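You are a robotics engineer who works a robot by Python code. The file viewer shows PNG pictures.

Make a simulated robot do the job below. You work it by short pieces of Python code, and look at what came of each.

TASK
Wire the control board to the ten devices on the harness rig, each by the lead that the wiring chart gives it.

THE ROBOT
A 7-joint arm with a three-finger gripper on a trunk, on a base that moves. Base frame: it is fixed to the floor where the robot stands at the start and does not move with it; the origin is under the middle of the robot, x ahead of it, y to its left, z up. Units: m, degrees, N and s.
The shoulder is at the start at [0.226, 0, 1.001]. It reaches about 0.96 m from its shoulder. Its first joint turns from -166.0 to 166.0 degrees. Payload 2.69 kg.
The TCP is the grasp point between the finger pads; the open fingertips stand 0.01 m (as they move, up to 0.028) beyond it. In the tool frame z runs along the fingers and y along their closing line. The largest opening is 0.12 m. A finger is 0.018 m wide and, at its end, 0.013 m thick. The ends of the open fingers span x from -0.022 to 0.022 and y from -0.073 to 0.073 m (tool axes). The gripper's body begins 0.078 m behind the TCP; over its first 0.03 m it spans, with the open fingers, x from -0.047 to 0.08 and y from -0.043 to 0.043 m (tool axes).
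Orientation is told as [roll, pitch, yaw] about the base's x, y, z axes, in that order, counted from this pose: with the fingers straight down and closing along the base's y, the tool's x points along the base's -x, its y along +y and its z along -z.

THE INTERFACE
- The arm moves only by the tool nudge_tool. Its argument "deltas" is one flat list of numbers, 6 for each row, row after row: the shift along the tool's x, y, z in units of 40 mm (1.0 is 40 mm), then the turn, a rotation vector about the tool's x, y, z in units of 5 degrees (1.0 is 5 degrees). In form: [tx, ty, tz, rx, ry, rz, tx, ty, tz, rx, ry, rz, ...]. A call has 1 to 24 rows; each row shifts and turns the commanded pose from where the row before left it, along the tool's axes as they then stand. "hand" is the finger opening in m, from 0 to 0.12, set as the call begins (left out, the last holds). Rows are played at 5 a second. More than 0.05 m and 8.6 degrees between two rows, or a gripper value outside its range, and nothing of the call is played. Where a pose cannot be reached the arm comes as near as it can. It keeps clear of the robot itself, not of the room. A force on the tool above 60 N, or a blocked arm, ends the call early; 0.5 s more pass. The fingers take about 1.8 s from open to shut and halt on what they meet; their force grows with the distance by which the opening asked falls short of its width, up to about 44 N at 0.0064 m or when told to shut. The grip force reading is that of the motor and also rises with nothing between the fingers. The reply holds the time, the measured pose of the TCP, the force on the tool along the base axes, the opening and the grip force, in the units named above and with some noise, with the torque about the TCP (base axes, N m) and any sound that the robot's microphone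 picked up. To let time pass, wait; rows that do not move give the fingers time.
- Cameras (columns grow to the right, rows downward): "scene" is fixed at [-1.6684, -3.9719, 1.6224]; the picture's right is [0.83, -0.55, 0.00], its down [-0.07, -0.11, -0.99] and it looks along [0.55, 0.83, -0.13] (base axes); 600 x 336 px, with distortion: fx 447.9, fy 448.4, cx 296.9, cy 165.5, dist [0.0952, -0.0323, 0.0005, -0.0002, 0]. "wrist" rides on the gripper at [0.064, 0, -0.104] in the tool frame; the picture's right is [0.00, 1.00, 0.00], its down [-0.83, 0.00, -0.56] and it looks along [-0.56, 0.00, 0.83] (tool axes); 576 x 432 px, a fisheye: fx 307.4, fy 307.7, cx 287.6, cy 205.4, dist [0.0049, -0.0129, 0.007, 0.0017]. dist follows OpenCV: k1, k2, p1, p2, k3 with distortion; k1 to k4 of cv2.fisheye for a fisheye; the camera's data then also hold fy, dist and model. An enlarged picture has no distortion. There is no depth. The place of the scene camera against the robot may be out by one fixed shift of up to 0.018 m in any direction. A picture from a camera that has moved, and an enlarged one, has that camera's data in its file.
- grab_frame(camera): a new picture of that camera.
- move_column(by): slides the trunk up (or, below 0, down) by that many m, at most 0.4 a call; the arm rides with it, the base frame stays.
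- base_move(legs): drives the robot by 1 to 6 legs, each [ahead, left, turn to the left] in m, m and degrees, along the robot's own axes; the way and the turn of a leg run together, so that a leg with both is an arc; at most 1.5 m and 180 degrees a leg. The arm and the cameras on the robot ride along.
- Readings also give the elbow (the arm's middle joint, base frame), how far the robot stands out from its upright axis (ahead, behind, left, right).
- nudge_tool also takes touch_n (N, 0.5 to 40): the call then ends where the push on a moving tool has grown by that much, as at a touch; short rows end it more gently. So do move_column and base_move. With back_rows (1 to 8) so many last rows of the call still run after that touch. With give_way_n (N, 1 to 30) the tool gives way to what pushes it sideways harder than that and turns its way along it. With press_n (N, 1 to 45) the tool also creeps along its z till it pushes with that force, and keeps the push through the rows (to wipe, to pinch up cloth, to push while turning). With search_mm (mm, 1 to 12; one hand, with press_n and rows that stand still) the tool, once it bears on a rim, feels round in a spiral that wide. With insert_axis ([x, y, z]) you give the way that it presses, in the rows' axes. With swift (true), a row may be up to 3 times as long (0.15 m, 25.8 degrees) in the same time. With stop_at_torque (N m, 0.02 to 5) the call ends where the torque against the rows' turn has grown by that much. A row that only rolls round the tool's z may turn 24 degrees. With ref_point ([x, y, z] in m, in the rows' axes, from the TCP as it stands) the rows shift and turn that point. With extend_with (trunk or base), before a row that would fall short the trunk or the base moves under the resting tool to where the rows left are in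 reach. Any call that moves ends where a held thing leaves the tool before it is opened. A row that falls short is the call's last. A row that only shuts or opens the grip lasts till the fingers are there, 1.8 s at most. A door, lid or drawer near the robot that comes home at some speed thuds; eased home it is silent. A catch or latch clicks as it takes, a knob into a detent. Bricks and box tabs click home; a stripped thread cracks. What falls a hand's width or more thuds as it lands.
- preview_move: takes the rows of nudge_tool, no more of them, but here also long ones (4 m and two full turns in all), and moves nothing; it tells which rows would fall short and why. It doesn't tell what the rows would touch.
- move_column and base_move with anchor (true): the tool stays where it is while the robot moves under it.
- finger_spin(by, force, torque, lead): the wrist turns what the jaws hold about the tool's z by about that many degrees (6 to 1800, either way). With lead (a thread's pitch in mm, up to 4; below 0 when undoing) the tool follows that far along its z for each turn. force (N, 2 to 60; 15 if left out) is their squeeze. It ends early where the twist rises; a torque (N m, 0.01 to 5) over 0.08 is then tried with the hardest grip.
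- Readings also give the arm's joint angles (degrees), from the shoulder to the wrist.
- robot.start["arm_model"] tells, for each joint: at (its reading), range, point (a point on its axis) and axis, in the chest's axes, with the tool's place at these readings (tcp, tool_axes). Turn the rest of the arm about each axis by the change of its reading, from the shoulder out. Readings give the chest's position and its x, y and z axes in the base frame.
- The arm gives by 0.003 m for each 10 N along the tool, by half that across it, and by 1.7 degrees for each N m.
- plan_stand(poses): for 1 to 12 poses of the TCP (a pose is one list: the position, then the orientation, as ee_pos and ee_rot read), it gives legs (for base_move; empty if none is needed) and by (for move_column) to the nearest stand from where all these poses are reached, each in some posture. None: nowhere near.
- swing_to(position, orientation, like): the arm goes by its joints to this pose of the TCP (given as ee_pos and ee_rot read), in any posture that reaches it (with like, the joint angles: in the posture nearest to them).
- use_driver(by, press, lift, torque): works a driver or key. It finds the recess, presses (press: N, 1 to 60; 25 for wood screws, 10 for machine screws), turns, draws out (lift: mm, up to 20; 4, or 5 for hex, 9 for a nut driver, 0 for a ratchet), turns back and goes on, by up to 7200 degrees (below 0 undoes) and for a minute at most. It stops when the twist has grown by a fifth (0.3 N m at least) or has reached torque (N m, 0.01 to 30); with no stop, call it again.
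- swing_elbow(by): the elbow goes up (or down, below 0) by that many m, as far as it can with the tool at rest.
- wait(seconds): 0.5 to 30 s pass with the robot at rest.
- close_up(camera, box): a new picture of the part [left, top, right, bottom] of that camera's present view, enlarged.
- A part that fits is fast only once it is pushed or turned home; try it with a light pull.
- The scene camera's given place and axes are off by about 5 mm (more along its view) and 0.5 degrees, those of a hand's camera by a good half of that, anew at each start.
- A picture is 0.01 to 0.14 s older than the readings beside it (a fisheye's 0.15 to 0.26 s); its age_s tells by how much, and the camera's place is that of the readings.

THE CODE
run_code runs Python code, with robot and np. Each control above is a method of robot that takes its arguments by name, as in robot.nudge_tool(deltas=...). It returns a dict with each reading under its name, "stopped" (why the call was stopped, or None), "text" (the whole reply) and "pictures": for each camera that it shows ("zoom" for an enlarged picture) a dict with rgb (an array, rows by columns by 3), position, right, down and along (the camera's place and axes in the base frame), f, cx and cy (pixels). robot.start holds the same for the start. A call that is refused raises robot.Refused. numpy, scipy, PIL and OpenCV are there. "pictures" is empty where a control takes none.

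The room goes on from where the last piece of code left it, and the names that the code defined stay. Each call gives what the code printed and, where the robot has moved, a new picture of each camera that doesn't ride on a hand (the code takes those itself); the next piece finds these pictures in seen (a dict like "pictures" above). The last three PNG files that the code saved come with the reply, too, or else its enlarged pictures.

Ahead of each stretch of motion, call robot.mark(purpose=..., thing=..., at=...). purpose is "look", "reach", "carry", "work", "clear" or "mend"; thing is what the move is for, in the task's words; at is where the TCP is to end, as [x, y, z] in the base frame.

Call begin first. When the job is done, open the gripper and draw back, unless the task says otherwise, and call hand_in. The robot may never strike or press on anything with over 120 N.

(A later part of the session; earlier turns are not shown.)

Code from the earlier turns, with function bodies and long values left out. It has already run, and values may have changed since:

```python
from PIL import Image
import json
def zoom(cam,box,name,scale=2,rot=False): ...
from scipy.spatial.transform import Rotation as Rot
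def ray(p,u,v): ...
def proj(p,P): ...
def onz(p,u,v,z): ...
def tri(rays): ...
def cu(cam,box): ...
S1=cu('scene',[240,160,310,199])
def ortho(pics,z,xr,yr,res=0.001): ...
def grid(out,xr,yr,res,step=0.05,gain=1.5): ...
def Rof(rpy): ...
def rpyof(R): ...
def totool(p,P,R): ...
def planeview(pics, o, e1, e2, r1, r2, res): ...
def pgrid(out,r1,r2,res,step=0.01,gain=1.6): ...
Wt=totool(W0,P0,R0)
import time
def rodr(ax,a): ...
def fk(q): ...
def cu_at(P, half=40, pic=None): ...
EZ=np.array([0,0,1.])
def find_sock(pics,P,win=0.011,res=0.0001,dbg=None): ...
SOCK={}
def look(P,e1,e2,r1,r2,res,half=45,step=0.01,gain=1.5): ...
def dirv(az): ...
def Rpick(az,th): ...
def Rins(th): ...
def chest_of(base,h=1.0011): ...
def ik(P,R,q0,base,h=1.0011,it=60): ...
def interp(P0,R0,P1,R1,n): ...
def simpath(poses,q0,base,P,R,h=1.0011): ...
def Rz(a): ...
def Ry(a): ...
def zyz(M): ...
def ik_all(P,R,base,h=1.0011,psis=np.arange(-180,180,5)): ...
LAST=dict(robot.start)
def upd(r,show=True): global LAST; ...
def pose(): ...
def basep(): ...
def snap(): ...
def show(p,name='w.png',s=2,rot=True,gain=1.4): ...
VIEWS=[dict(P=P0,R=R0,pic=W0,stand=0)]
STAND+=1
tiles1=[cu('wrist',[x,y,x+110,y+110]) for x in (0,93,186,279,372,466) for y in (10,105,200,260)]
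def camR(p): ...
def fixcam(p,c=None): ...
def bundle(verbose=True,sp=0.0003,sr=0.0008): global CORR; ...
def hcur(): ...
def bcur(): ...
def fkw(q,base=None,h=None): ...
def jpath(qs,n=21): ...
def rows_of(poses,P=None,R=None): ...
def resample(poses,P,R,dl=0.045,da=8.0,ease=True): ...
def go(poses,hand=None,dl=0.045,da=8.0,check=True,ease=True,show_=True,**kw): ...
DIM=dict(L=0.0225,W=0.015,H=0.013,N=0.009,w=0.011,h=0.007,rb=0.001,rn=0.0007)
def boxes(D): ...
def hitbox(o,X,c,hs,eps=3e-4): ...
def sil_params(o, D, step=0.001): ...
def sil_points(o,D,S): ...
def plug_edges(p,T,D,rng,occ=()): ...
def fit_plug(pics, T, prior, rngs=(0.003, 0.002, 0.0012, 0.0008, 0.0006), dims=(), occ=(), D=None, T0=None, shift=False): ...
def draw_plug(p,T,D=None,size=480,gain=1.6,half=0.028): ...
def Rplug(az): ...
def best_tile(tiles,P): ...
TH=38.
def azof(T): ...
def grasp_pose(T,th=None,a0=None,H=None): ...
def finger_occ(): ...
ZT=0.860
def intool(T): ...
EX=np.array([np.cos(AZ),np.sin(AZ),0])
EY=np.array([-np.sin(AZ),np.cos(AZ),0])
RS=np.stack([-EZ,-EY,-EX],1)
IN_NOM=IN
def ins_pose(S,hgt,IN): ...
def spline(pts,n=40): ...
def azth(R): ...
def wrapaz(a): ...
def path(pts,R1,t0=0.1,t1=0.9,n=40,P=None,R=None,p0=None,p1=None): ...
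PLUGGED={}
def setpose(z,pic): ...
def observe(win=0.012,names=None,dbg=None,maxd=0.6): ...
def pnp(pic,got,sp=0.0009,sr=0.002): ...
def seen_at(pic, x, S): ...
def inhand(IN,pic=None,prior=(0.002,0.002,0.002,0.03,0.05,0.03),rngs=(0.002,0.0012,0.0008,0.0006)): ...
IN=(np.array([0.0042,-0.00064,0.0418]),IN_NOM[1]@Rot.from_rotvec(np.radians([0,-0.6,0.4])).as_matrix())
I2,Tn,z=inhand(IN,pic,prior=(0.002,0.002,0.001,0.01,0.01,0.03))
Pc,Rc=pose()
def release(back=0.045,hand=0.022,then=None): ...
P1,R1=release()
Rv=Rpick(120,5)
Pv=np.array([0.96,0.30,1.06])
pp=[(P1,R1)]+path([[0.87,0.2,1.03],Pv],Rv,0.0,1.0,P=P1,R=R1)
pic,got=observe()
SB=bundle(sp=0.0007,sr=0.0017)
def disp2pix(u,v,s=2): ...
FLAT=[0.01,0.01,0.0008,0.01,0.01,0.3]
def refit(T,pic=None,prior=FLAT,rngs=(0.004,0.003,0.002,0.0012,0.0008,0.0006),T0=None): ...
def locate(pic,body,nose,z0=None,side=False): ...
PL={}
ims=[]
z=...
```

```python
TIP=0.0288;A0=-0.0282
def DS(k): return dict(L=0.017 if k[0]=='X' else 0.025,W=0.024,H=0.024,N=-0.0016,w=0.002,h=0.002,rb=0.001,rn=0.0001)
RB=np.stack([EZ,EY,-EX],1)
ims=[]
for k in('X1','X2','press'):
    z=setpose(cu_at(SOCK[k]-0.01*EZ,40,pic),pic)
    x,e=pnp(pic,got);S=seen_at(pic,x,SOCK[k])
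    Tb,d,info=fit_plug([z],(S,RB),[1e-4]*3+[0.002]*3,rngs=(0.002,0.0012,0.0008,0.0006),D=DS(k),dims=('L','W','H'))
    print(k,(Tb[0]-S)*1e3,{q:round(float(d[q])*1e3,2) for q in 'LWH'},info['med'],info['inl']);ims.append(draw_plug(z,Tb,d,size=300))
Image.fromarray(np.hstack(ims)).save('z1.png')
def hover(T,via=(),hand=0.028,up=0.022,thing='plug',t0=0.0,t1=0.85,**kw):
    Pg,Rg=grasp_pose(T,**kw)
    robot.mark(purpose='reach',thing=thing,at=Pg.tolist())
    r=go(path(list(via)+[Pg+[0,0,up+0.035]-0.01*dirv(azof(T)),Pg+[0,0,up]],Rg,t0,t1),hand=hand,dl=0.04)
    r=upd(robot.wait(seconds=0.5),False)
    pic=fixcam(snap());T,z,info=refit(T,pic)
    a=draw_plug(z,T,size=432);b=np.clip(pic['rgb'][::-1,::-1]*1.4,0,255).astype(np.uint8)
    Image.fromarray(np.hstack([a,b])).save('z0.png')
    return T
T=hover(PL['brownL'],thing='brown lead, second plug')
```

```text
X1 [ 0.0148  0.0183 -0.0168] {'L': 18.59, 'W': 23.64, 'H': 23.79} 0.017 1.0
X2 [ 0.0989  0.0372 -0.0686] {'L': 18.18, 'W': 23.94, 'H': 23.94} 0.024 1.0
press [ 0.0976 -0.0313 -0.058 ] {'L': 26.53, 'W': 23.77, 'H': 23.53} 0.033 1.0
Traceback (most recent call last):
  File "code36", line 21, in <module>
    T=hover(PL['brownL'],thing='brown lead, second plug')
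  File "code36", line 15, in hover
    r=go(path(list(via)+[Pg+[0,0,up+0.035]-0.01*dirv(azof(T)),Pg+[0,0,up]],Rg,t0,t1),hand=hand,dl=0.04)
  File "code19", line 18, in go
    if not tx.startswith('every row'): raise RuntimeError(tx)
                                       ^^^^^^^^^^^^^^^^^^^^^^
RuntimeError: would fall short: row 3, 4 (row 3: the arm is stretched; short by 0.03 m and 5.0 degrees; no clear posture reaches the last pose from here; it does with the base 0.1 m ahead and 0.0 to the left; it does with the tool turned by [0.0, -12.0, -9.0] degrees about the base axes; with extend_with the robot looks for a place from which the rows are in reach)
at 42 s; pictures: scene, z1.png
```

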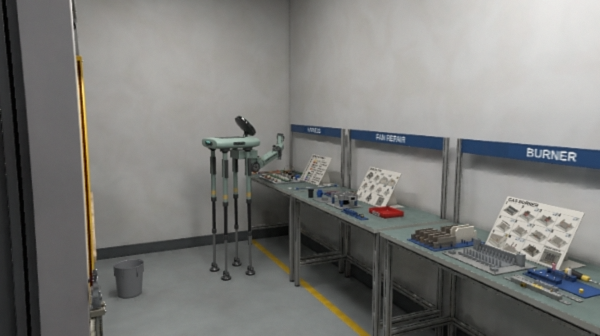

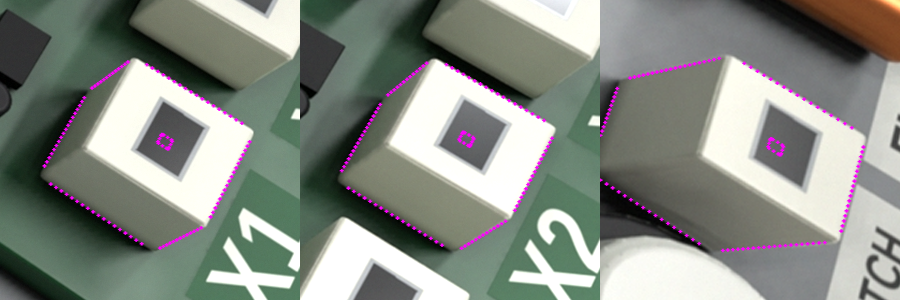

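```python
def DS(k): return dict(L=0.018 if k[0]=='X' else 0.026,W=0.0239,H=0.0239,N=-0.0016,w=0.002,h=0.002,rb=0.0011,rn=0.0001)
EDGE0=np.array([0.713,0.665,0])@EX
print(EDGE0,np.array([0.543,-0.36,0])@EX)
def margin(P,R,base,h=1.031):
    c,Rb=chest_of(base,h);d=np.linalg.norm(np.array(P)-0.2354*R[:,2]-c-0.1*Rb[:,0])
    m=[t[3] for t in ik_all(P,R,base,h,np.arange(-110,-19,10)) if t[1]=='B' and t[4][2]>1.02]
    return min(max(m) if m else -99,(0.705-d)*400),d
def stands(poses,near=None,want=8,clear=0.335,top=3,xs=np.arange(-0.1,0.42,0.02),ys=np.arange(-0.7,0.38,0.03),hd=None):
    b=bcur() if near is None else np.array(near);out=[]
    C=sorted([(np.hypot(x-b[0],y-b[1]),x,y) for x in xs for y in ys if EDGE0-np.array([x,y,0])@EX>=clear])
    for dist,x,y in C:
        ms=[]
        for P,R in poses:
            ms.append(margin(P,R,(x,y,b[2] if hd is None else hd)))
            if ms[-1][0]<want:break
        else:
            out.append((round(x,3),round(y,3),round(dist,2),np.round(ms,2).tolist()))
            if len(out)>=top:break
    return out
def drive(x,y,hd=None,**kw):
    global STAND
    b=bcur();d=Rz(-np.radians(b[2]))@np.array([x-b[0],y-b[1],0]);STAND+=1
    return upd(robot.base_move(legs=[[float(d[0]),float(d[1]),0. if hd is None else float(hd-b[2])]],**kw))
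Pg,Rg=grasp_pose(PL['brownL'])
print(stands([(Pg,Rg),(Pg+[0,0,0.06],Rg)]))
print(stands([ins_pose(SOCK['X3'],-0.01,IN),ins_pose(SOCK['X3'],0.05,IN)],near=(0.25,0,0)))
robot.mark(purpose='reach',thing='brown lead, second plug',at=Pg.tolist())
drive(0.255,0.0)
T=hover(PL['brownL'],thing='brown lead, second plug')
```

```text
0.5951128704828083 0.594402939833702
[(np.float64(0.26), np.float64(-0.01), np.float64(0.07), [[18.44, 0.66], [15.51, 0.67]]), (np.float64(0.24), np.float64(0.02), np.float64(0.09), [[14.06, 0.67], [11.17, 0.68]]), (np.float64(0.26), np.float64(0.02), np.float64(0.09), [[21.77, 0.65], [18.8, 0.66]])]
[(np.float64(0.16), np.float64(-0.1), np.float64(0.13), [[8.68, 0.32], [9.07, 0.34]]), (np.float64(0.12), np.float64(-0.07), np.float64(0.15), [[10.09, 0.33], [9.47, 0.34]]), (np.float64(0.14), np.float64(-0.1), np.float64(0.15), [[11.09, 0.34], [9.48, 0.35]])]
t=43.2 pos [1.0043, 0.3591, 1.062] rot [0.4, 4.9, -60.2] F [-0.2, 0.9, -1.6] M [0.01, -0.01, -0.03] gap 0.0221 gf 0.1 | q [-7, 109, -76, 48, 100, -110, 120] el [0.81, 0.08, 1.16] h 1.0313 | stop: None
t=45.3 pos [1.1097, 0.3316, 0.9202] rot [-0.1, 38.2, -88.9] F [-0.5, 0.3, -0.9] M [0.04, 0.0, 0.01] gap 0.028 gf 0.2 | q [10, 85, -68, 58, 101, -79, 135] el [0.84, -0.03, 1.02] h 1.0316 | stop: None
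    ["joints allow a turn about the tool's z of: [40.0, -300.0]"]
plug [1.1118 0.36   0.8666] az 90.9 tilt [ 0.2 -0.1] {'n': 112, 'med': 0.073, 'inl': 0.98}
at 46 s; pictures: scene, z0.png
```

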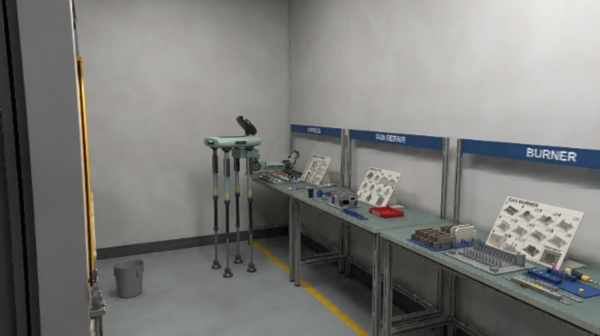

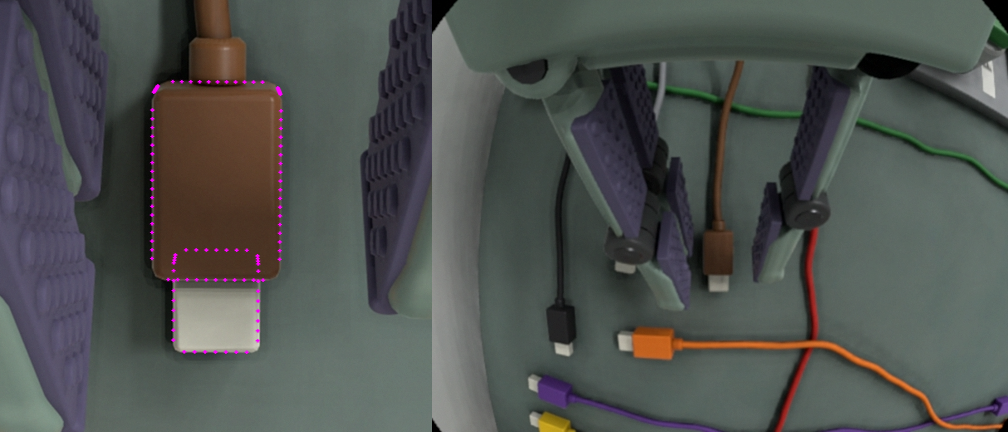

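```python
def grab(T,**kw):
    Pg,Rg=grasp_pose(T,**kw);Pg=Pg+0.0005*Rg[:,1];Pc,Rc=pose()
    ps=interp(Pc,Rc,Pg+[0,0,0.004],Rg,3)+interp(Pg+[0,0,0.004],Rg,Pg-[0,0,0.005],Rg,10)
    r=upd(robot.nudge_tool(deltas=rows_of(ps),touch_n=2.5),False)
    dz=r['ee_pos'][2]-Pg[2];print('touch dz %.1f'%(dz*1e3),(r['stopped'] or 'NO TOUCH')[:20])
    if dz>0.003 or not r['stopped']:
        show(snap(),'z0.png',1.5);raise RuntimeError('touch is off')
    r=upd(robot.nudge_tool(deltas=[0.]*18,hand=0.0))
    pic=fixcam(snap());T4,z,info=refit(T,pic,prior=[0.003,0.003,0.001,0.02,0.01,0.1],rngs=(0.003,0.002,0.0012,0.0008,0.0006))
    I=intool(T4);print('in hand',(I[0]*1e3).round(2),'rot',np.degrees(Rot.from_matrix(IN_NOM[1].T@I[1]).as_rotvec()).round(1))
    Image.fromarray(draw_plug(z,T4,size=432)).save('z0.png')
    return I
IN=grab(T)
```

```text
touch dz -0.4 stopped in row 8: th
t=49.5 pos [1.1113, 0.3329, 0.8958] rot [0.1, 37.8, -89.1] F [0.2, 0.6, -0.4] M [0.01, 0.02, -0.01] gap 0.0164 gf 43.8 | q [10, 84, -70, 58, 101, -77, 134] el [0.84, -0.03, 1.01] h 1.0317 | stop: None
    ['mean force: [0.2, 0.0, 0.06]', "joints allow a turn about the tool's z of: [40.0, -300.0]"]
plug [1.1139 0.3598 0.8672] az 90.6 tilt [0.2 1.2] {'n': 67, 'med': 0.042, 'inl': 0.99}
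in hand [ 3.69  2.95 39.01] rot [ 1.2 -0.5 -0. ]
at 50 s; pictures: scene, z0.png
```

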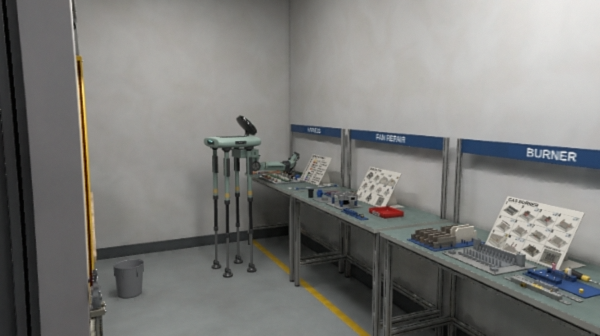

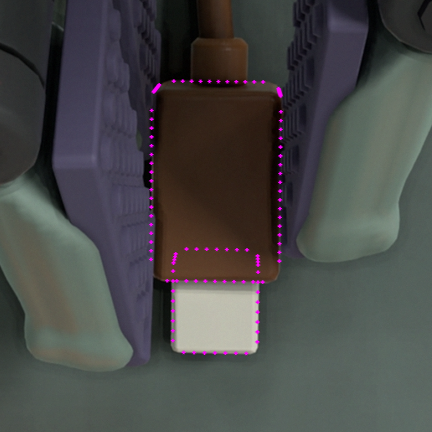

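```python
for v in VIEWS+[dict(P=pose()[0],R=pose()[1],pic=snap())]:
    q=totool(v['pic'],v['P'],v['R']);print((q['position']*1e3).round(2),np.degrees(Rot.from_matrix(camR(Wt).T@camR(q)).as_rotvec()).round(2))
for i in range(3):
    q=snap();print(q['position'],q['along'],q['age_s']);time.sleep(0.3)
```

```text
[  64.82   -0.32 -102.51] [0. 0. 0.]
[  64.     -0.71 -103.1 ] [-0.05  0.06  0.11]
[  65.      1.33 -103.47] [-0.05  0.02  0.04]
[  64.55   -0.68 -102.64] [0.05 0.2  0.16]
[  64.46   -0.49 -102.71] [0.1  0.14 0.07]
[  62.94   -1.04 -104.4 ] [0.07 0.03 0.04]
[  64.05   -0.14 -103.22] [-0.08 -0.03  0.11]
[  66.      0.78 -103.74] [-0.04  0.09  0.03]
[  63.38    2.26 -104.6 ] [-0.08  0.04 -0.01]
[1.1136 0.3189 1.0173] [ 0.0025  0.069  -0.9976] 0.167
[1.1136 0.3189 1.0173] [ 0.0025  0.069  -0.9976] 0.167
[1.1136 0.3189 1.0173] [ 0.0025  0.069  -0.9976] 0.167
at 50 s; pictures: none, as the robot has not moved
```

```python
qs_=[totool(v['pic'],v['P'],v['R']) for v in VIEWS+[dict(P=pose()[0],R=pose()[1],pic=snap())]]
CTp=np.mean([q['position'] for q in qs_],0);CTR=Rot.from_matrix([camR(q) for q in qs_]).mean().as_matrix();print(CTp,CTR)
def snap():
    p=dict(robot.grab_frame(camera='wrist')['pictures']['wrist']);P,R=pose()
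    p['position']=P+R@CTp;p['right'],p['down'],p['along']=(R@CTR).T
    return p
pic=fixcam(snap());T4,z,info=refit(T,pic,prior=[0.003,0.003,0.001,0.01,0.01,0.1],rngs=(0.003,0.002,0.0012,0.0008,0.0006))
IN=intool(T4);print(IN[0]*1e3)
IN_NOM=(np.array([0.0042,0,0.041]),np.array([[np.cos(np.radians(TH)),0,np.sin(np.radians(TH))],[0,-1,0],[np.sin(np.radians(TH)),0,-np.cos(np.radians(TH))]]))
IN=(IN[0],IN_NOM[1])
robot.mark(purpose='carry',thing='brown lead to X3',at=ins_pose(SOCK['X3'],-0.01,IN)[0].tolist())
Pc,Rc=pose()
r=go(path([Pc+[0,-0.005,0.05],[1.02,0.31,1.03]],Rpick(125,5),0.2,1.0))
drive(0.14,-0.09)
print(bcur());show(snap())
```

```text
[ 0.0644  0.0001 -0.1034] [[ 0.0041 -0.8313 -0.5559]
 [ 1.      0.0032  0.0025]
 [-0.0003 -0.5559  0.8313]]
plug [1.112  0.3613 0.8673] az 90.1 tilt [0.3 0.2] {'n': 79, 'med': 0.035, 'inl': 0.96}
[ 4.9536  1.1032 39.9659]
t=51.6 pos [1.0195, 0.3101, 1.0294] rot [0.0, 4.8, -55.1] F [0.3, 0.1, -0.6] M [0.02, -0.01, 0.01] gap 0.0164 gf 43.9 | q [1, 104, -74, 57, 99, -109, 116] el [0.83, 0.03, 1.13] h 1.0331 | stop: None
    ["joints allow a turn about the tool's z of: [60.0, -280.0]"]
t=53.3 pos [0.9073, 0.2221, 1.0291] rot [-0.1, 5.0, -55.0] F [-1.0, -0.8, -0.4] M [0.0, 0.01, -0.01] gap 0.0164 gf 44.2 | q [1, 104, -74, 57, 99, -109, 116] el [0.72, -0.06, 1.13] h 1.0334 | stop: None
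[ 0.143  -0.0892  0.0917]
at 53 s; pictures: scene, w.png
```

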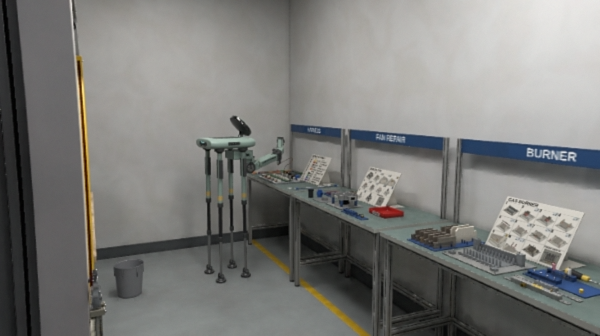

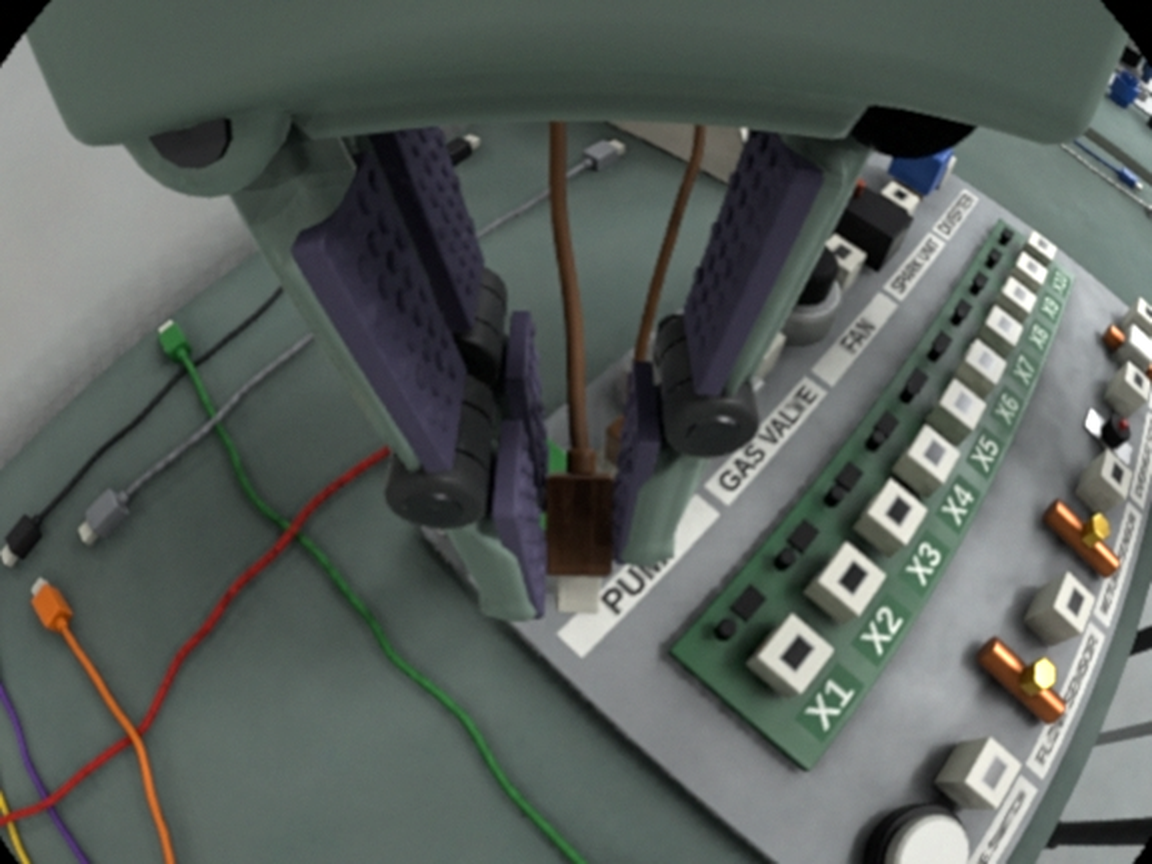

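```python
CNOM=-0.0302
def setc(IN):
    c=IN_NOM[1][:,2];return (IN[0]+(CNOM-IN[0]@c)*c,IN[1])
def measure(k,IN,save=True,hp=(0.002,0.002,0.0002,0.004,0.003,0.015)):
    pic,got=observe();x,e=pnp(pic,got)
    I,Tn,z=inhand(IN,pic,prior=hp)
    S=seen_at(pic,x,SOCK[k]);Rk=Rot.from_rotvec(x[3:]).inv().as_matrix()@RB
    zb=setpose(cu_at(S,55,pic),pic)
    occ=finger_occ()+[(Tn[0],Tn[1],(-0.012,0,0),(0.0125,0.0085,0.007)),(Tn[0],Tn[1],(0.005,0,0),(0.0055,0.006,0.004)),(S,RB,(-0.03,0,0),(0.016,0.014,0.014))]
    Tb,d,info=fit_plug([zb],(S,Rk),[0.002,0.002,0.002,0.002,0.002,0.002],rngs=(0.0015,0.001,0.0007,0.0005),D=DS(k),occ=occ)
    M=np.array([EX,EY,EZ]);tip=Tn[0]+DIM['N']*Tn[1][:,0]
    print('pnp',list(got),None if e is None else e.round(2),'| block-pnp',(M@(Tb[0]-S)*1e3).round(2),info['n'],info['inl'],'| tip-pnp',(M@(tip-S)*1e3).round(2))
    if save:
        a=draw_plug(z,Tn,size=432,half=0.03);b=draw_plug(zb,Tb,DS(k),size=432,half=0.03)
        Image.fromarray(np.hstack([a,b,np.clip(pic['rgb'][::-1,::-1]*1.4,0,255).astype(np.uint8)])).save('z0.png')
    good=info['inl']>0.8 and info['n']>30
    if len(got)>=2: Sx=0.7*S+0.3*Tb[0] if good and np.linalg.norm(Tb[0]-S)<0.0015 else S
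    else: Sx=Tb[0] if good else S
    return I,Sx,Rot.from_rotvec(x[3:]).inv().as_matrix()
def over(k,IN,via=(),hgt=0.025,t0=0.0,t1=0.85,**kw):
    Pi,Ri=ins_pose(SOCK[k],hgt,IN)
    r=go(path(list(via)+[Pi+[0,0,0.03],Pi],Ri,t0,t1,**kw))
    r=upd(robot.wait(seconds=0.5),False)
    return measure(k,IN)
IN=setc(IN)
I,S,dR=over('X3',IN,via=[[0.83,0.17,1.02]])
```

```text
t=56.5 pos [0.7831, 0.1064, 0.9639] rot [0.1, -51.8, -9.5] F [0.9, -0.1, -0.6] M [0.03, 0.01, 0.0] gap 0.0164 gf 43.8 | q [27, 114, -85, 136, 65, -102, 118] el [0.67, -0.21, 1.18] h 1.0336 | stop: None
    ["joints allow a turn about the tool's z of: [60.0, -290.0]"]
in hand [ 4.27  1.1  41.54] rot [ 0.   0.  -0.8] {'n': 80, 'med': 0.101, 'inl': 0.86}
pnp ['X1', 'X2', 'X3', 'X4', 'X5', 'X6', 'X7', 'gas', 'fan', 'spark'] [0.14 0.23 0.09 0.02 0.04 0.1  0.1  0.02 0.23 0.02] | block-pnp [-1.31  0.03  0.28] 89 0.99 | tip-pnp [-0.34 -1.02 23.49]
at 57 s; pictures: scene, z0.png
```

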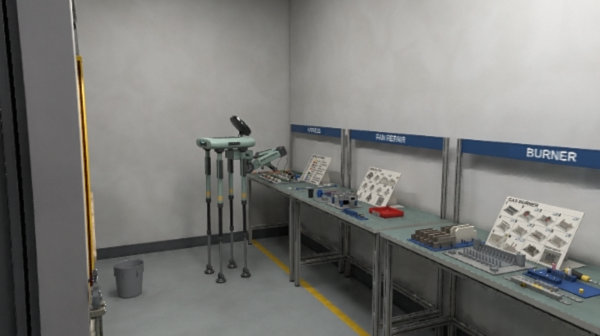

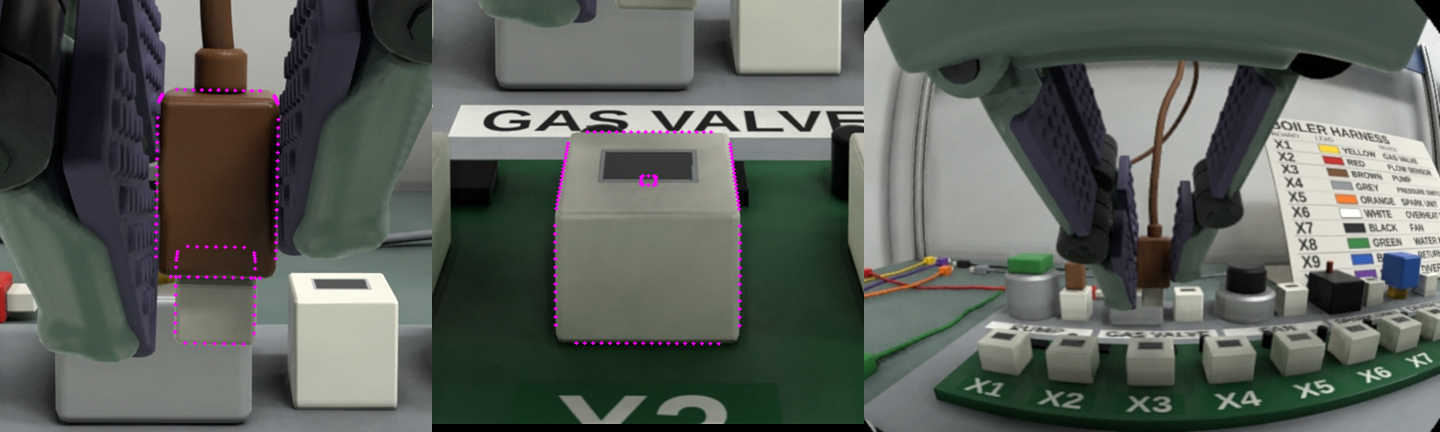

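```python
def DS(k): return dict(L=0.018 if k[0]=='X' else 0.026,W=0.0241,H=0.0241,N=-0.0016,w=0.002,h=0.002,rb=0.0011,rn=0.0001)
def ins_pose2(S,hgt,IN,dR):
    R=dR@RS@IN[1].T
    return np.array(S)+(hgt+DIM['N'])*EZ-R@IN[0],R
def near(k,I,S,dR,hgt=0.003):
    r=go([ins_pose2(S,hgt,I,dR)],dl=0.008,check=False,show_=False)
    r=upd(robot.wait(seconds=0.5),False)
    return measure(k,I)
def push(k,I,S,dR,lim=15,extra=0.0045,thing=''):
    Pc,Rc=pose();P1,R1=ins_pose2(S,0.0015,I,dR);P2=P1-(0.0115+extra)*EZ
    robot.mark(purpose='work',thing=thing or 'plug into '+k,at=(P1-0.0115*EZ).tolist())
    r=upd(robot.nudge_tool(deltas=rows_of(interp(Pc,Rc,P1,R1,2)+interp(P1,R1,P2,R1,13))+[0.]*12,touch_n=lim))
    print('tip depth mm %.1f'%((P1[2]-0.0015-r['ee_pos'][2])*1e3))
    pic=fixcam(snap());z=setpose(cu_at(S+0.005*EZ,55,pic),pic);show(z,'z1.png',0.75)
    return 'snap' in r['text']
I,S,dR=near('X3',I,S,dR)
ok=push('X3',I,S,dR);print(ok)
```

```text
in hand [ 4.22  1.01 41.4 ] rot [ 0.1  0.  -0.9] {'n': 80, 'med': 0.068, 'inl': 0.91}
pnp ['X1', 'X2', 'X3', 'X4', 'X5', 'X6', 'X7', 'fan'] [0.18 0.15 0.05 0.03 0.08 0.03 0.04 0.23] | block-pnp [ 0.    0.01 -0.48] 62 1.0 | tip-pnp [0.36 1.65 4.35]
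t=61.4 pos [0.7822, 0.1095, 0.9389] rot [-1.8, -52.8, -7.6] F [-0.9, 1.4, 3.9] M [0.02, -0.09, 0.03] gap 0.0164 gf 43.0 | q [25, 112, -90, 137, 61, -102, 120] el [0.69, -0.2, 1.17] h 1.0337 | stop: stopped in row 11: the force on the tool changed by as much as was asked; the commanded pose now lies on the row's line, as far along as the tool got
    ["joints allow a turn about the tool's z of: [60.0, -290.0]", "stopped in row 11: the force on the tool changed by as much as was asked; the commanded pose now lies on the row's line, as far along as the tool got"]
tip depth mm 0.0
False
at 61 s; pictures: scene, z0.png, z1.png
```

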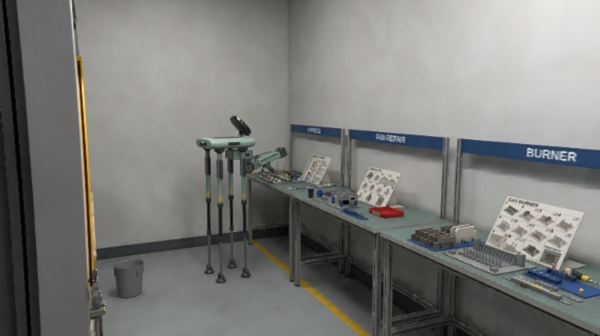

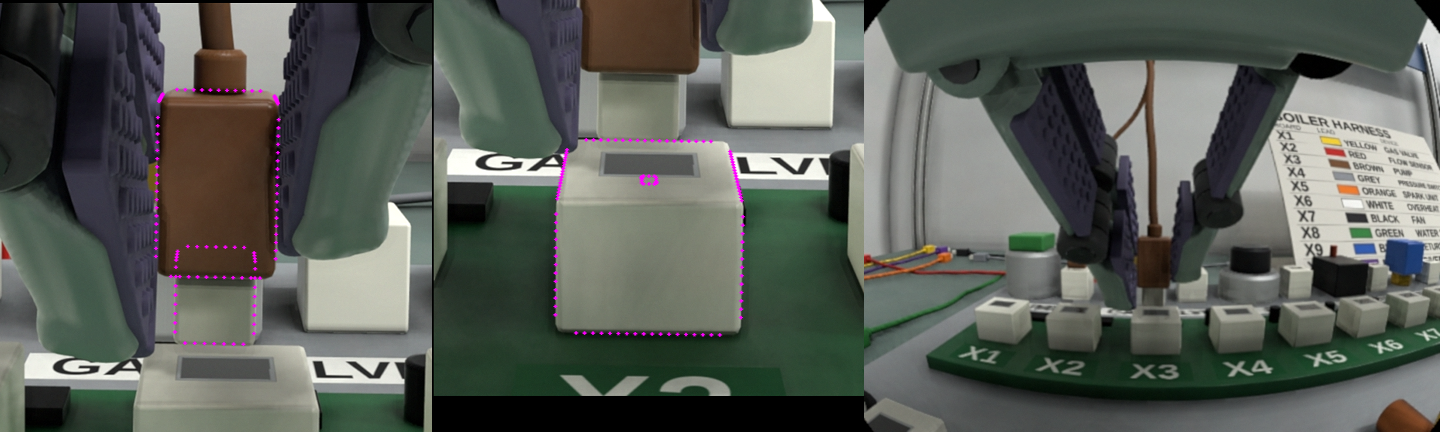

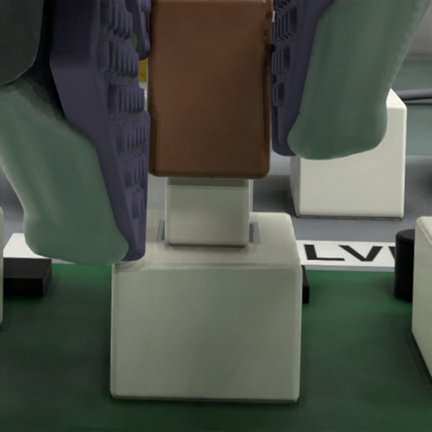

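```python
r=upd(robot.wait(seconds=0.5))
I2,S2,dR2=measure('X3',I)
def scene_at(P,name='z2.png',half=60,mag=7,n=4):
    u,v=proj(S1,P)[0];u+=SOFF[0];v+=SOFF[1];o,d=ray(S1,u,v)
    sc=dict(S1,f=447.9,fy=448.4,cx=296.9,cy=165.5);a,b=proj(sc,o+d)[0]
    ims=[cu('scene',[a-10,b-5.5,a+10,b+5.5]) for _ in range(n)];av=np.mean([p['rgb'].astype(float) for p in ims],0)
    u,v=proj(ims[0],o+d)[0].round().astype(int);c=av[max(0,v-half):v+half,max(0,u-half):u+half]
    Image.fromarray(np.clip(c*1.3,0,255).astype(np.uint8)).resize((c.shape[1]*mag,c.shape[0]*mag),Image.BICUBIC).save(name)
SOFF=np.array([582/2,229/2])-proj(S1,SOCK['X1'])[0];print(SOFF)
scene_at(SOCK['X3']+[0,0,0.01],half=45,mag=8)
pic=fixcam(snap());z=setpose(cu_at(S2,25,pic),pic);show(z,'z1.png',1.3)
```

```text
t=61.9 pos [0.7826, 0.1092, 0.9391] rot [-1.4, -52.4, -7.8] F [0.0, -0.3, 2.3] M [0.01, -0.06, 0.03] gap 0.0164 gf 44.0 | q [26, 112, -89, 137, 61, -102, 120] el [0.68, -0.2, 1.17] h 1.0338 | stop: None
    ['mean force: [-1.22, 0.43, 3.19]']
in hand [ 4.17  0.99 41.39] rot [ 0.1  0.  -1. ] {'n': 80, 'med': 0.113, 'inl': 0.89}
pnp ['X1', 'X2', 'X4', 'X5', 'X6', 'X7', 'press'] [0.05 0.22 0.02 0.26 0.09 0.01 0.03] | block-pnp [ 0.05  0.02 -0.44] 50 1.0 | tip-pnp [-0.85  0.13 -0.71]
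[-25.5019   4.9831]
at 62 s; pictures: scene, z0.png, z2.png, z1.png
```

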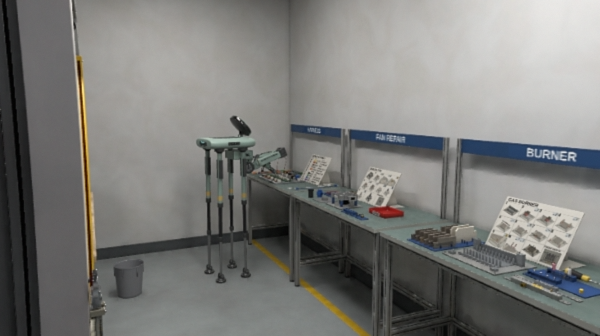

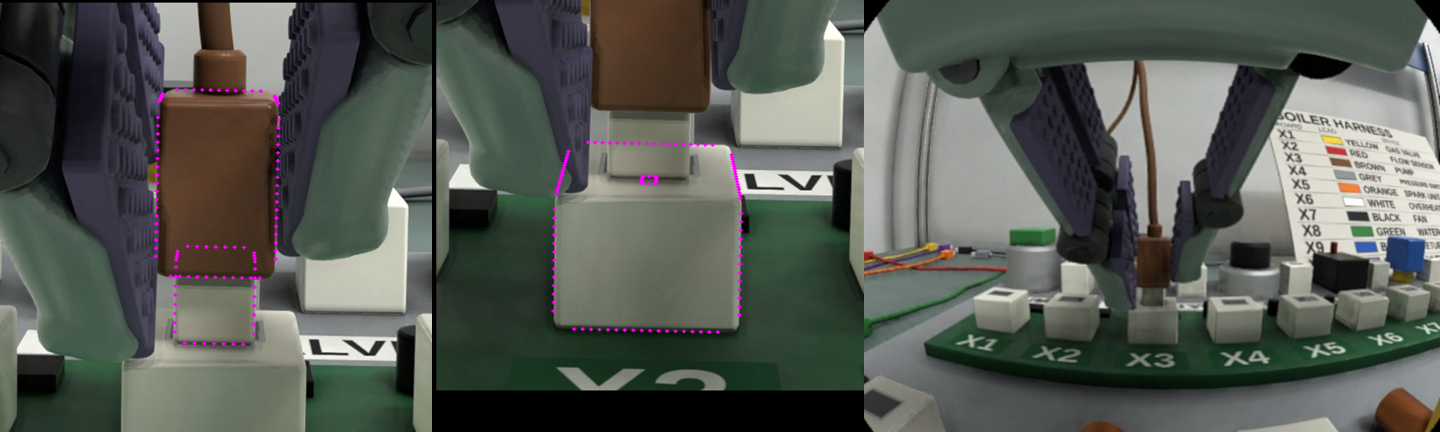

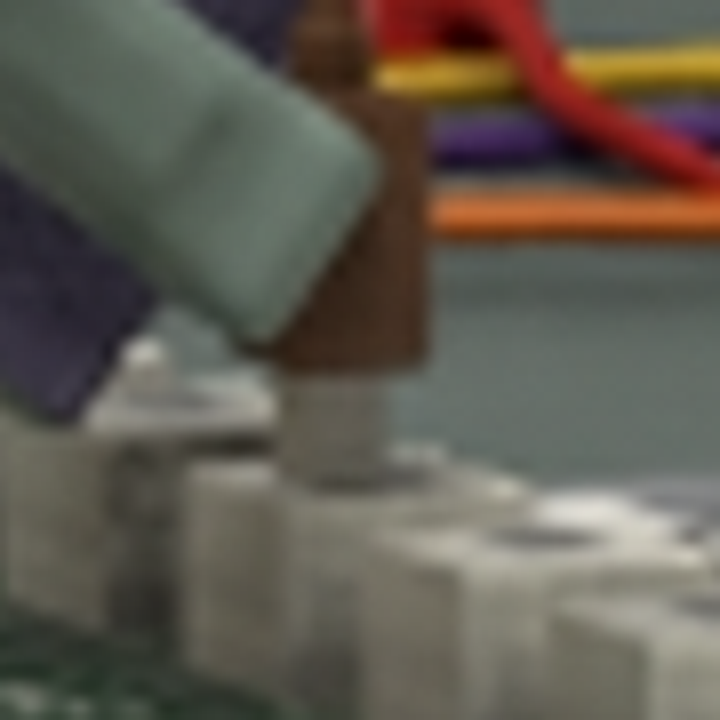

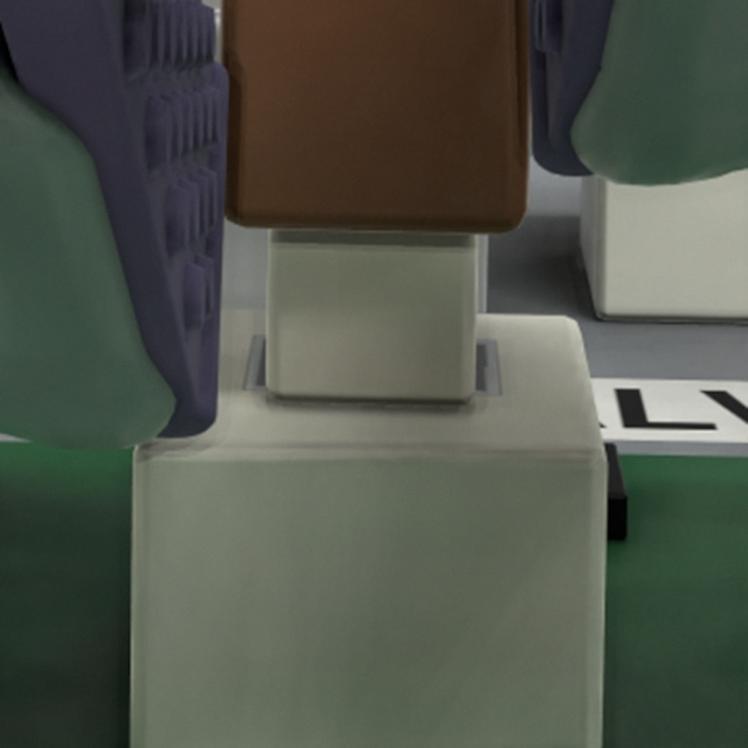

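```python
CNOM=-0.0286
I=setc(I2);Pc,Rc=pose()
robot.mark(purpose='mend',thing='brown plug into X3',at=(Pc+0.0024*EX-0.01*EZ).tolist())
P1=Pc+0.0018*EZ+0.0008*EX;P2=Pc+0.0015*EZ+0.0024*EX-0.0001*EY
ps=[(P1,Rc),(P2,Rc),(P2,Rc)]+interp(P2,Rc,P2-0.017*EZ,Rc,14)
r=upd(robot.nudge_tool(deltas=rows_of(ps)+[0.]*12,touch_n=15))
pic=fixcam(snap());z=setpose(cu_at(S2+0.005*EZ,55,pic),pic);show(z,'z1.png',0.75)
```

```text
t=66.1 pos [0.7837, 0.109, 0.9281] rot [-1.3, -53.5, -7.4] F [0.6, 0.6, 3.1] M [-0.03, -0.06, 0.02] gap 0.0164 gf 43.7 | q [25, 111, -92, 138, 58, -102, 121] el [0.69, -0.2, 1.16] h 1.0337 | stop: stopped in row 18: the force on the tool changed by as much as was asked; the commanded pose now lies on the row's line, as far along as the tool got
    ["joints allow a turn about the tool's z of: [60.0, -290.0]", 'heard: snap', "stopped in row 18: the force on the tool changed by as much as was asked; the commanded pose now lies on the row's line, as far along as the tool got"]
at 66 s; pictures: scene, z1.png
```

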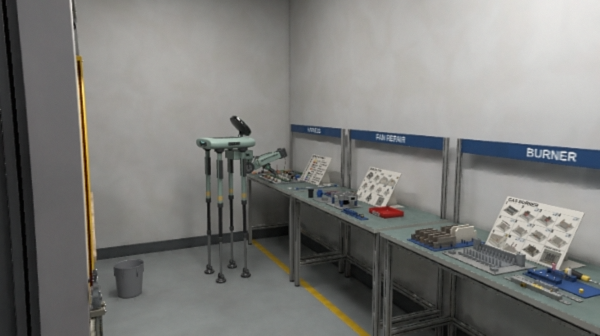

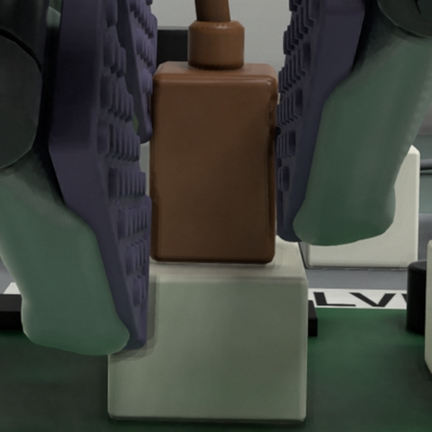

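```python
def seated(k):
    pic,got=observe();x,e=pnp(pic,got);S=seen_at(pic,x,SOCK[k]);P,R=pose();p=R.T@(S-P)
    print('seated',len(got),'in tool',(p*1e3).round(2),'c %.2f a %.2f'%(p@IN_NOM[1][:,2]*1e3,p@IN_NOM[1][:,0]*1e3))
    return p
def pull(target=4.0):
    P,R=pose();f=LAST['wrist_force'][2]
    for l in LAST['text'].split('\n'):
        if l.startswith('mean force'): f=json.loads(l.split(':')[1])[2]
    d=min(0.009,(f+target)*0.00045)
    r=upd(robot.nudge_tool(deltas=rows_of(interp(P,R,P+d*EZ,R,3))+[0.]*18),False)
    f=r['mean force'][2];print('pull %.1f N after %.1f mm, rose %.1f mm'%(-f,d*1e3,(r['ee_pos'][2]-P[2])*1e3));return -f
PLUGGED['X3']='brown'
print(I[0]@IN_NOM[1][:,0])
seated('X3');pull()
```

```text
0.028769529276315008
seated 5 in tool [ 4.26  1.1  40.51] c -29.30 a 28.30
pull 5.3 N after 3.2 mm, rose 0.4 mm
at 67 s; pictures: scene, 354_zoom.png, 355_zoom.png, 356_zoom.png
```

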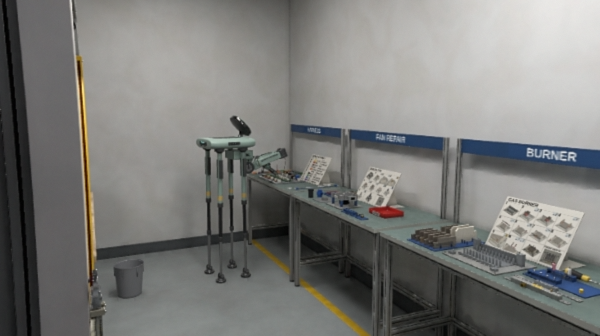

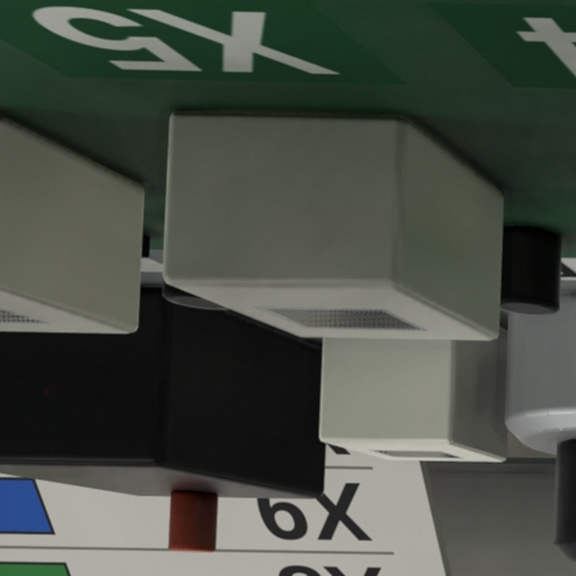

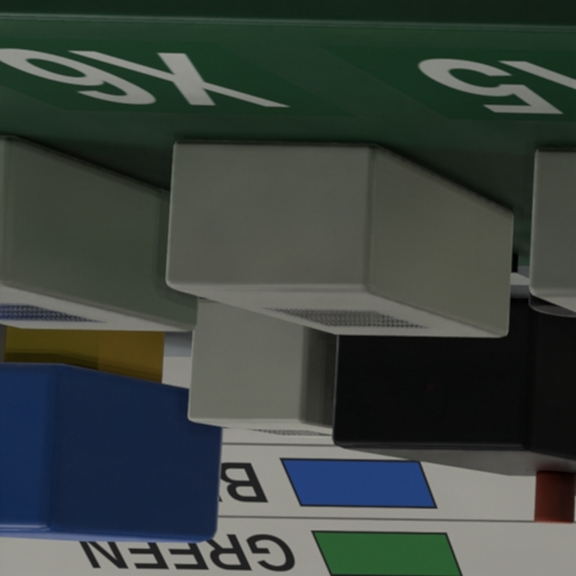

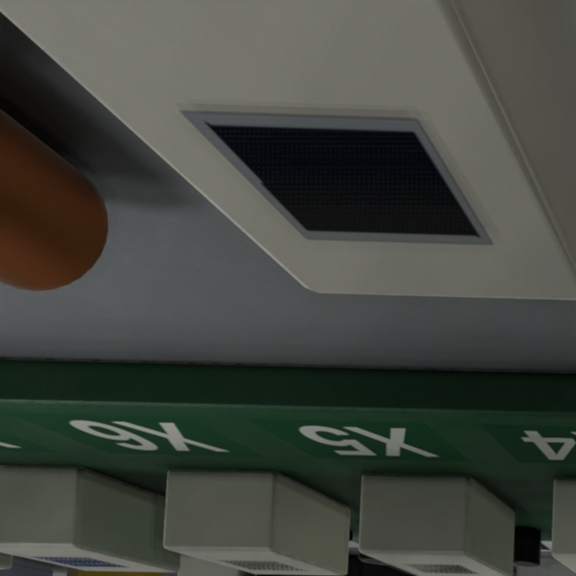

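```python
CNOM=-0.0290
def fit_tiles(P,az,tl=None,zs=None):
    p=best_tile(tl or tiles1,np.array(P));T=(np.array(P,float),Rplug(az))
    T,d,info=fit_plug([p],T,FLAT,rngs=(0.005,0.004,0.003,0.002,0.0012,0.0008));print(T[0],round(azof(T),1),info['inl']);return T,p
ims=[]
for k,P,az in[('orangeN',(0.769,0.562,0.8665),166),('yellowN',(0.822,0.564,0.8665),170),('purpleN',(0.810,0.516,0.8665),176)]:
    PL[k],p=fit_tiles(P,az);ims.append(draw_plug(p,PL[k],size=240))
Image.fromarray(np.hstack(ims)).save('z0.png')
Pg,Rg=grasp_pose(PL['orangeN'])
print(stands([(Pg,Rg),(Pg+[0,0,0.12],Rg)],want=12))
P1,R1=release()
robot.mark(purpose='reach',thing='orange lead, first plug',at=Pg.tolist())
r=go([(P1,R1)]+path([[0.72,0.14,1.0],[0.715,0.22,1.04]],Rpick(168,-15),0.0,1.0,P=P1,R=R1))
show(snap(),s=1.5)
p=zoom('scene',[250,155,320,194],'z1.png',1.5)
```

```text
[0.7645 0.5583 0.8661] 164.3 0.98
[0.8167 0.5612 0.8658] 170.9 0.92
[0.8059 0.5141 0.8657] 172.1 0.93
[(np.float64(0.26), np.float64(0.05), np.float64(0.18), [[24.7, 0.64], [16.19, 0.66]]), (np.float64(0.22), np.float64(0.08), np.float64(0.19), [[21.46, 0.65], [13.46, 0.67]]), (np.float64(0.24), np.float64(0.08), np.float64(0.2), [[24.66, 0.64], [16.03, 0.66]])]
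t=71.0 pos [0.7153, 0.2223, 1.0444] rot [-0.1, -14.9, -11.9] F [0.8, -0.4, 0.8] M [-0.05, 0.05, -0.04] gap 0.022 gf 0.0 | q [9, 109, -68, 105, 101, -111, 111] el [0.7, -0.11, 1.17] h 1.0342 | stop: None
    ["joints allow a turn about the tool's z of: [60.0, -280.0]"]
at 71 s; pictures: scene, z0.png, w.png, z1.png
```

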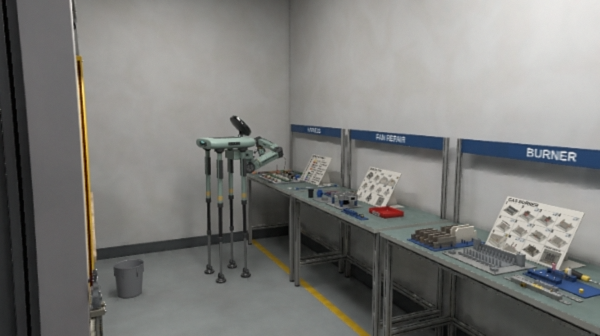

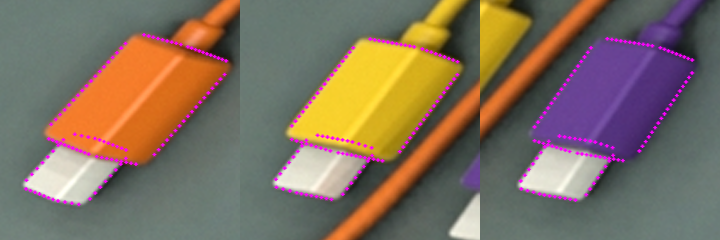

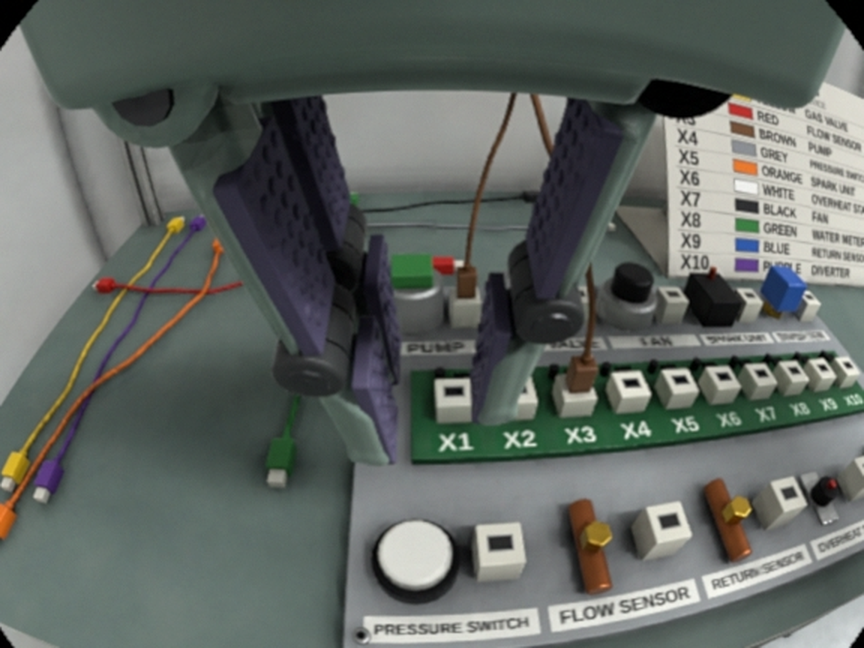

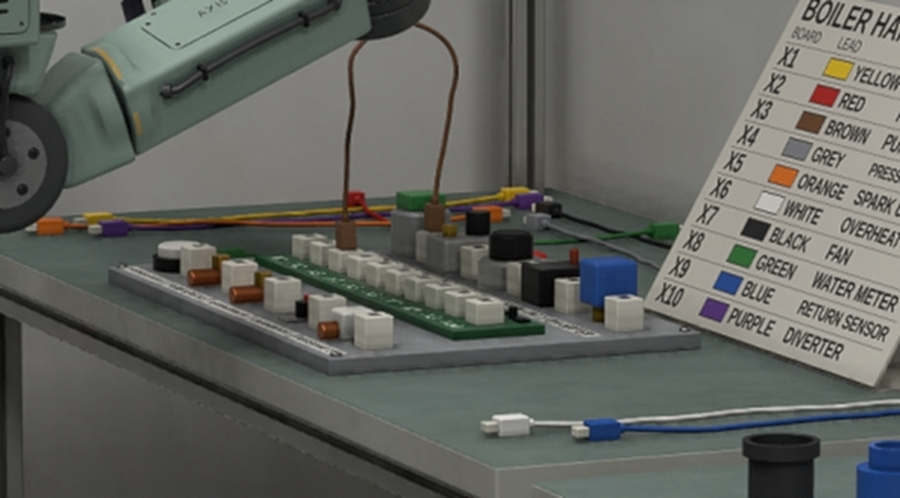

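```python
b=(0.24,0.28,0)
for P,az,th in[(Pg,164,38),(Pg+[0,0,0.1],164,38),((0.9,0.54,1.15),130,50),((0.98,0.52,1.32),100,65),((0.95,0.5,1.5),90,80),((0.9,0.5,1.56),90,85),((0.75,0.5,1.38),90,65)]:
    R=Rpick(az,th);o=[t for t in ik_all(np.array(P),R,b,1.033,np.arange(-130,-19,10)) if t[1]=='B']
    if o: t=max(o,key=lambda t:t[3]);print(np.round(P,2),az,th,t[0],t[2].round(),round(t[3]),t[4].round(2))
    else: print(P,'none')
drive(0.24,0.28)
T=hover(PL['orangeN'],thing='orange lead, first plug')
```

```text
[0.79 0.55 0.9 ] 164 38 -90 [ 23.  93. -86.  99. 132. -92.  94.] 23 [0.81 0.17 1.06]
[0.79 0.55 1.  ] 164 38 -90 [ 22. 101. -78.  95. 140. -98.  97.] 17 [0.81 0.18 1.11]
[0.9  0.54 1.15] 130 50 -100 [ 24. 105. -67.  72. 147. -98. 118.] 17 [0.79 0.17 1.14]
[0.98 0.52 1.32] 100 65 -130 [ 18. 106. -41.  54. 127. -94. 143.] 18 [0.8  0.2  1.16]
[0.95 0.5  1.5 ] 90 80 -130 [ 19. 122. -39.  39. 134. -84. 150.] 2 [0.75 0.21 1.25]
[0.9  0.5  1.56] 90 85 -130 [ 21. 126. -36.  41. 138. -80. 155.] -2 [0.73 0.2  1.27]
[0.75 0.5  1.38] 90 65 -100 [ 56. 119. -37.  97. 154. -66. 166.] 5 [0.65 0.04 1.23]
t=74.2 pos [0.815, 0.5915, 1.0413] rot [-0.2, -14.9, -11.7] F [0.1, 1.0, -1.1] M [-0.07, 0.0, 0.01] gap 0.022 gf 0.0 | q [9, 109, -68, 105, 101, -111, 111] el [0.8, 0.26, 1.16] h 1.0336 | stop: None
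t=77.0 pos [0.7946, 0.5499, 0.9198] rot [0.2, 38.1, -15.4] F [0.2, -1.8, -0.2] M [-0.03, 0.01, -0.01] gap 0.028 gf 0.2 | q [22, 88, -78, 98, 128, -98, 98] el [0.81, 0.18, 1.03] h 1.0379 | stop: None
    ["joints allow a turn about the tool's z of: [100.0, -280.0]"]
plug [0.7636 0.5594 0.8661] az 162.9 tilt [ 0.6 -0.3] {'n': 112, 'med': 0.048, 'inl': 1.0}
at 78 s; pictures: scene, z0.png
```

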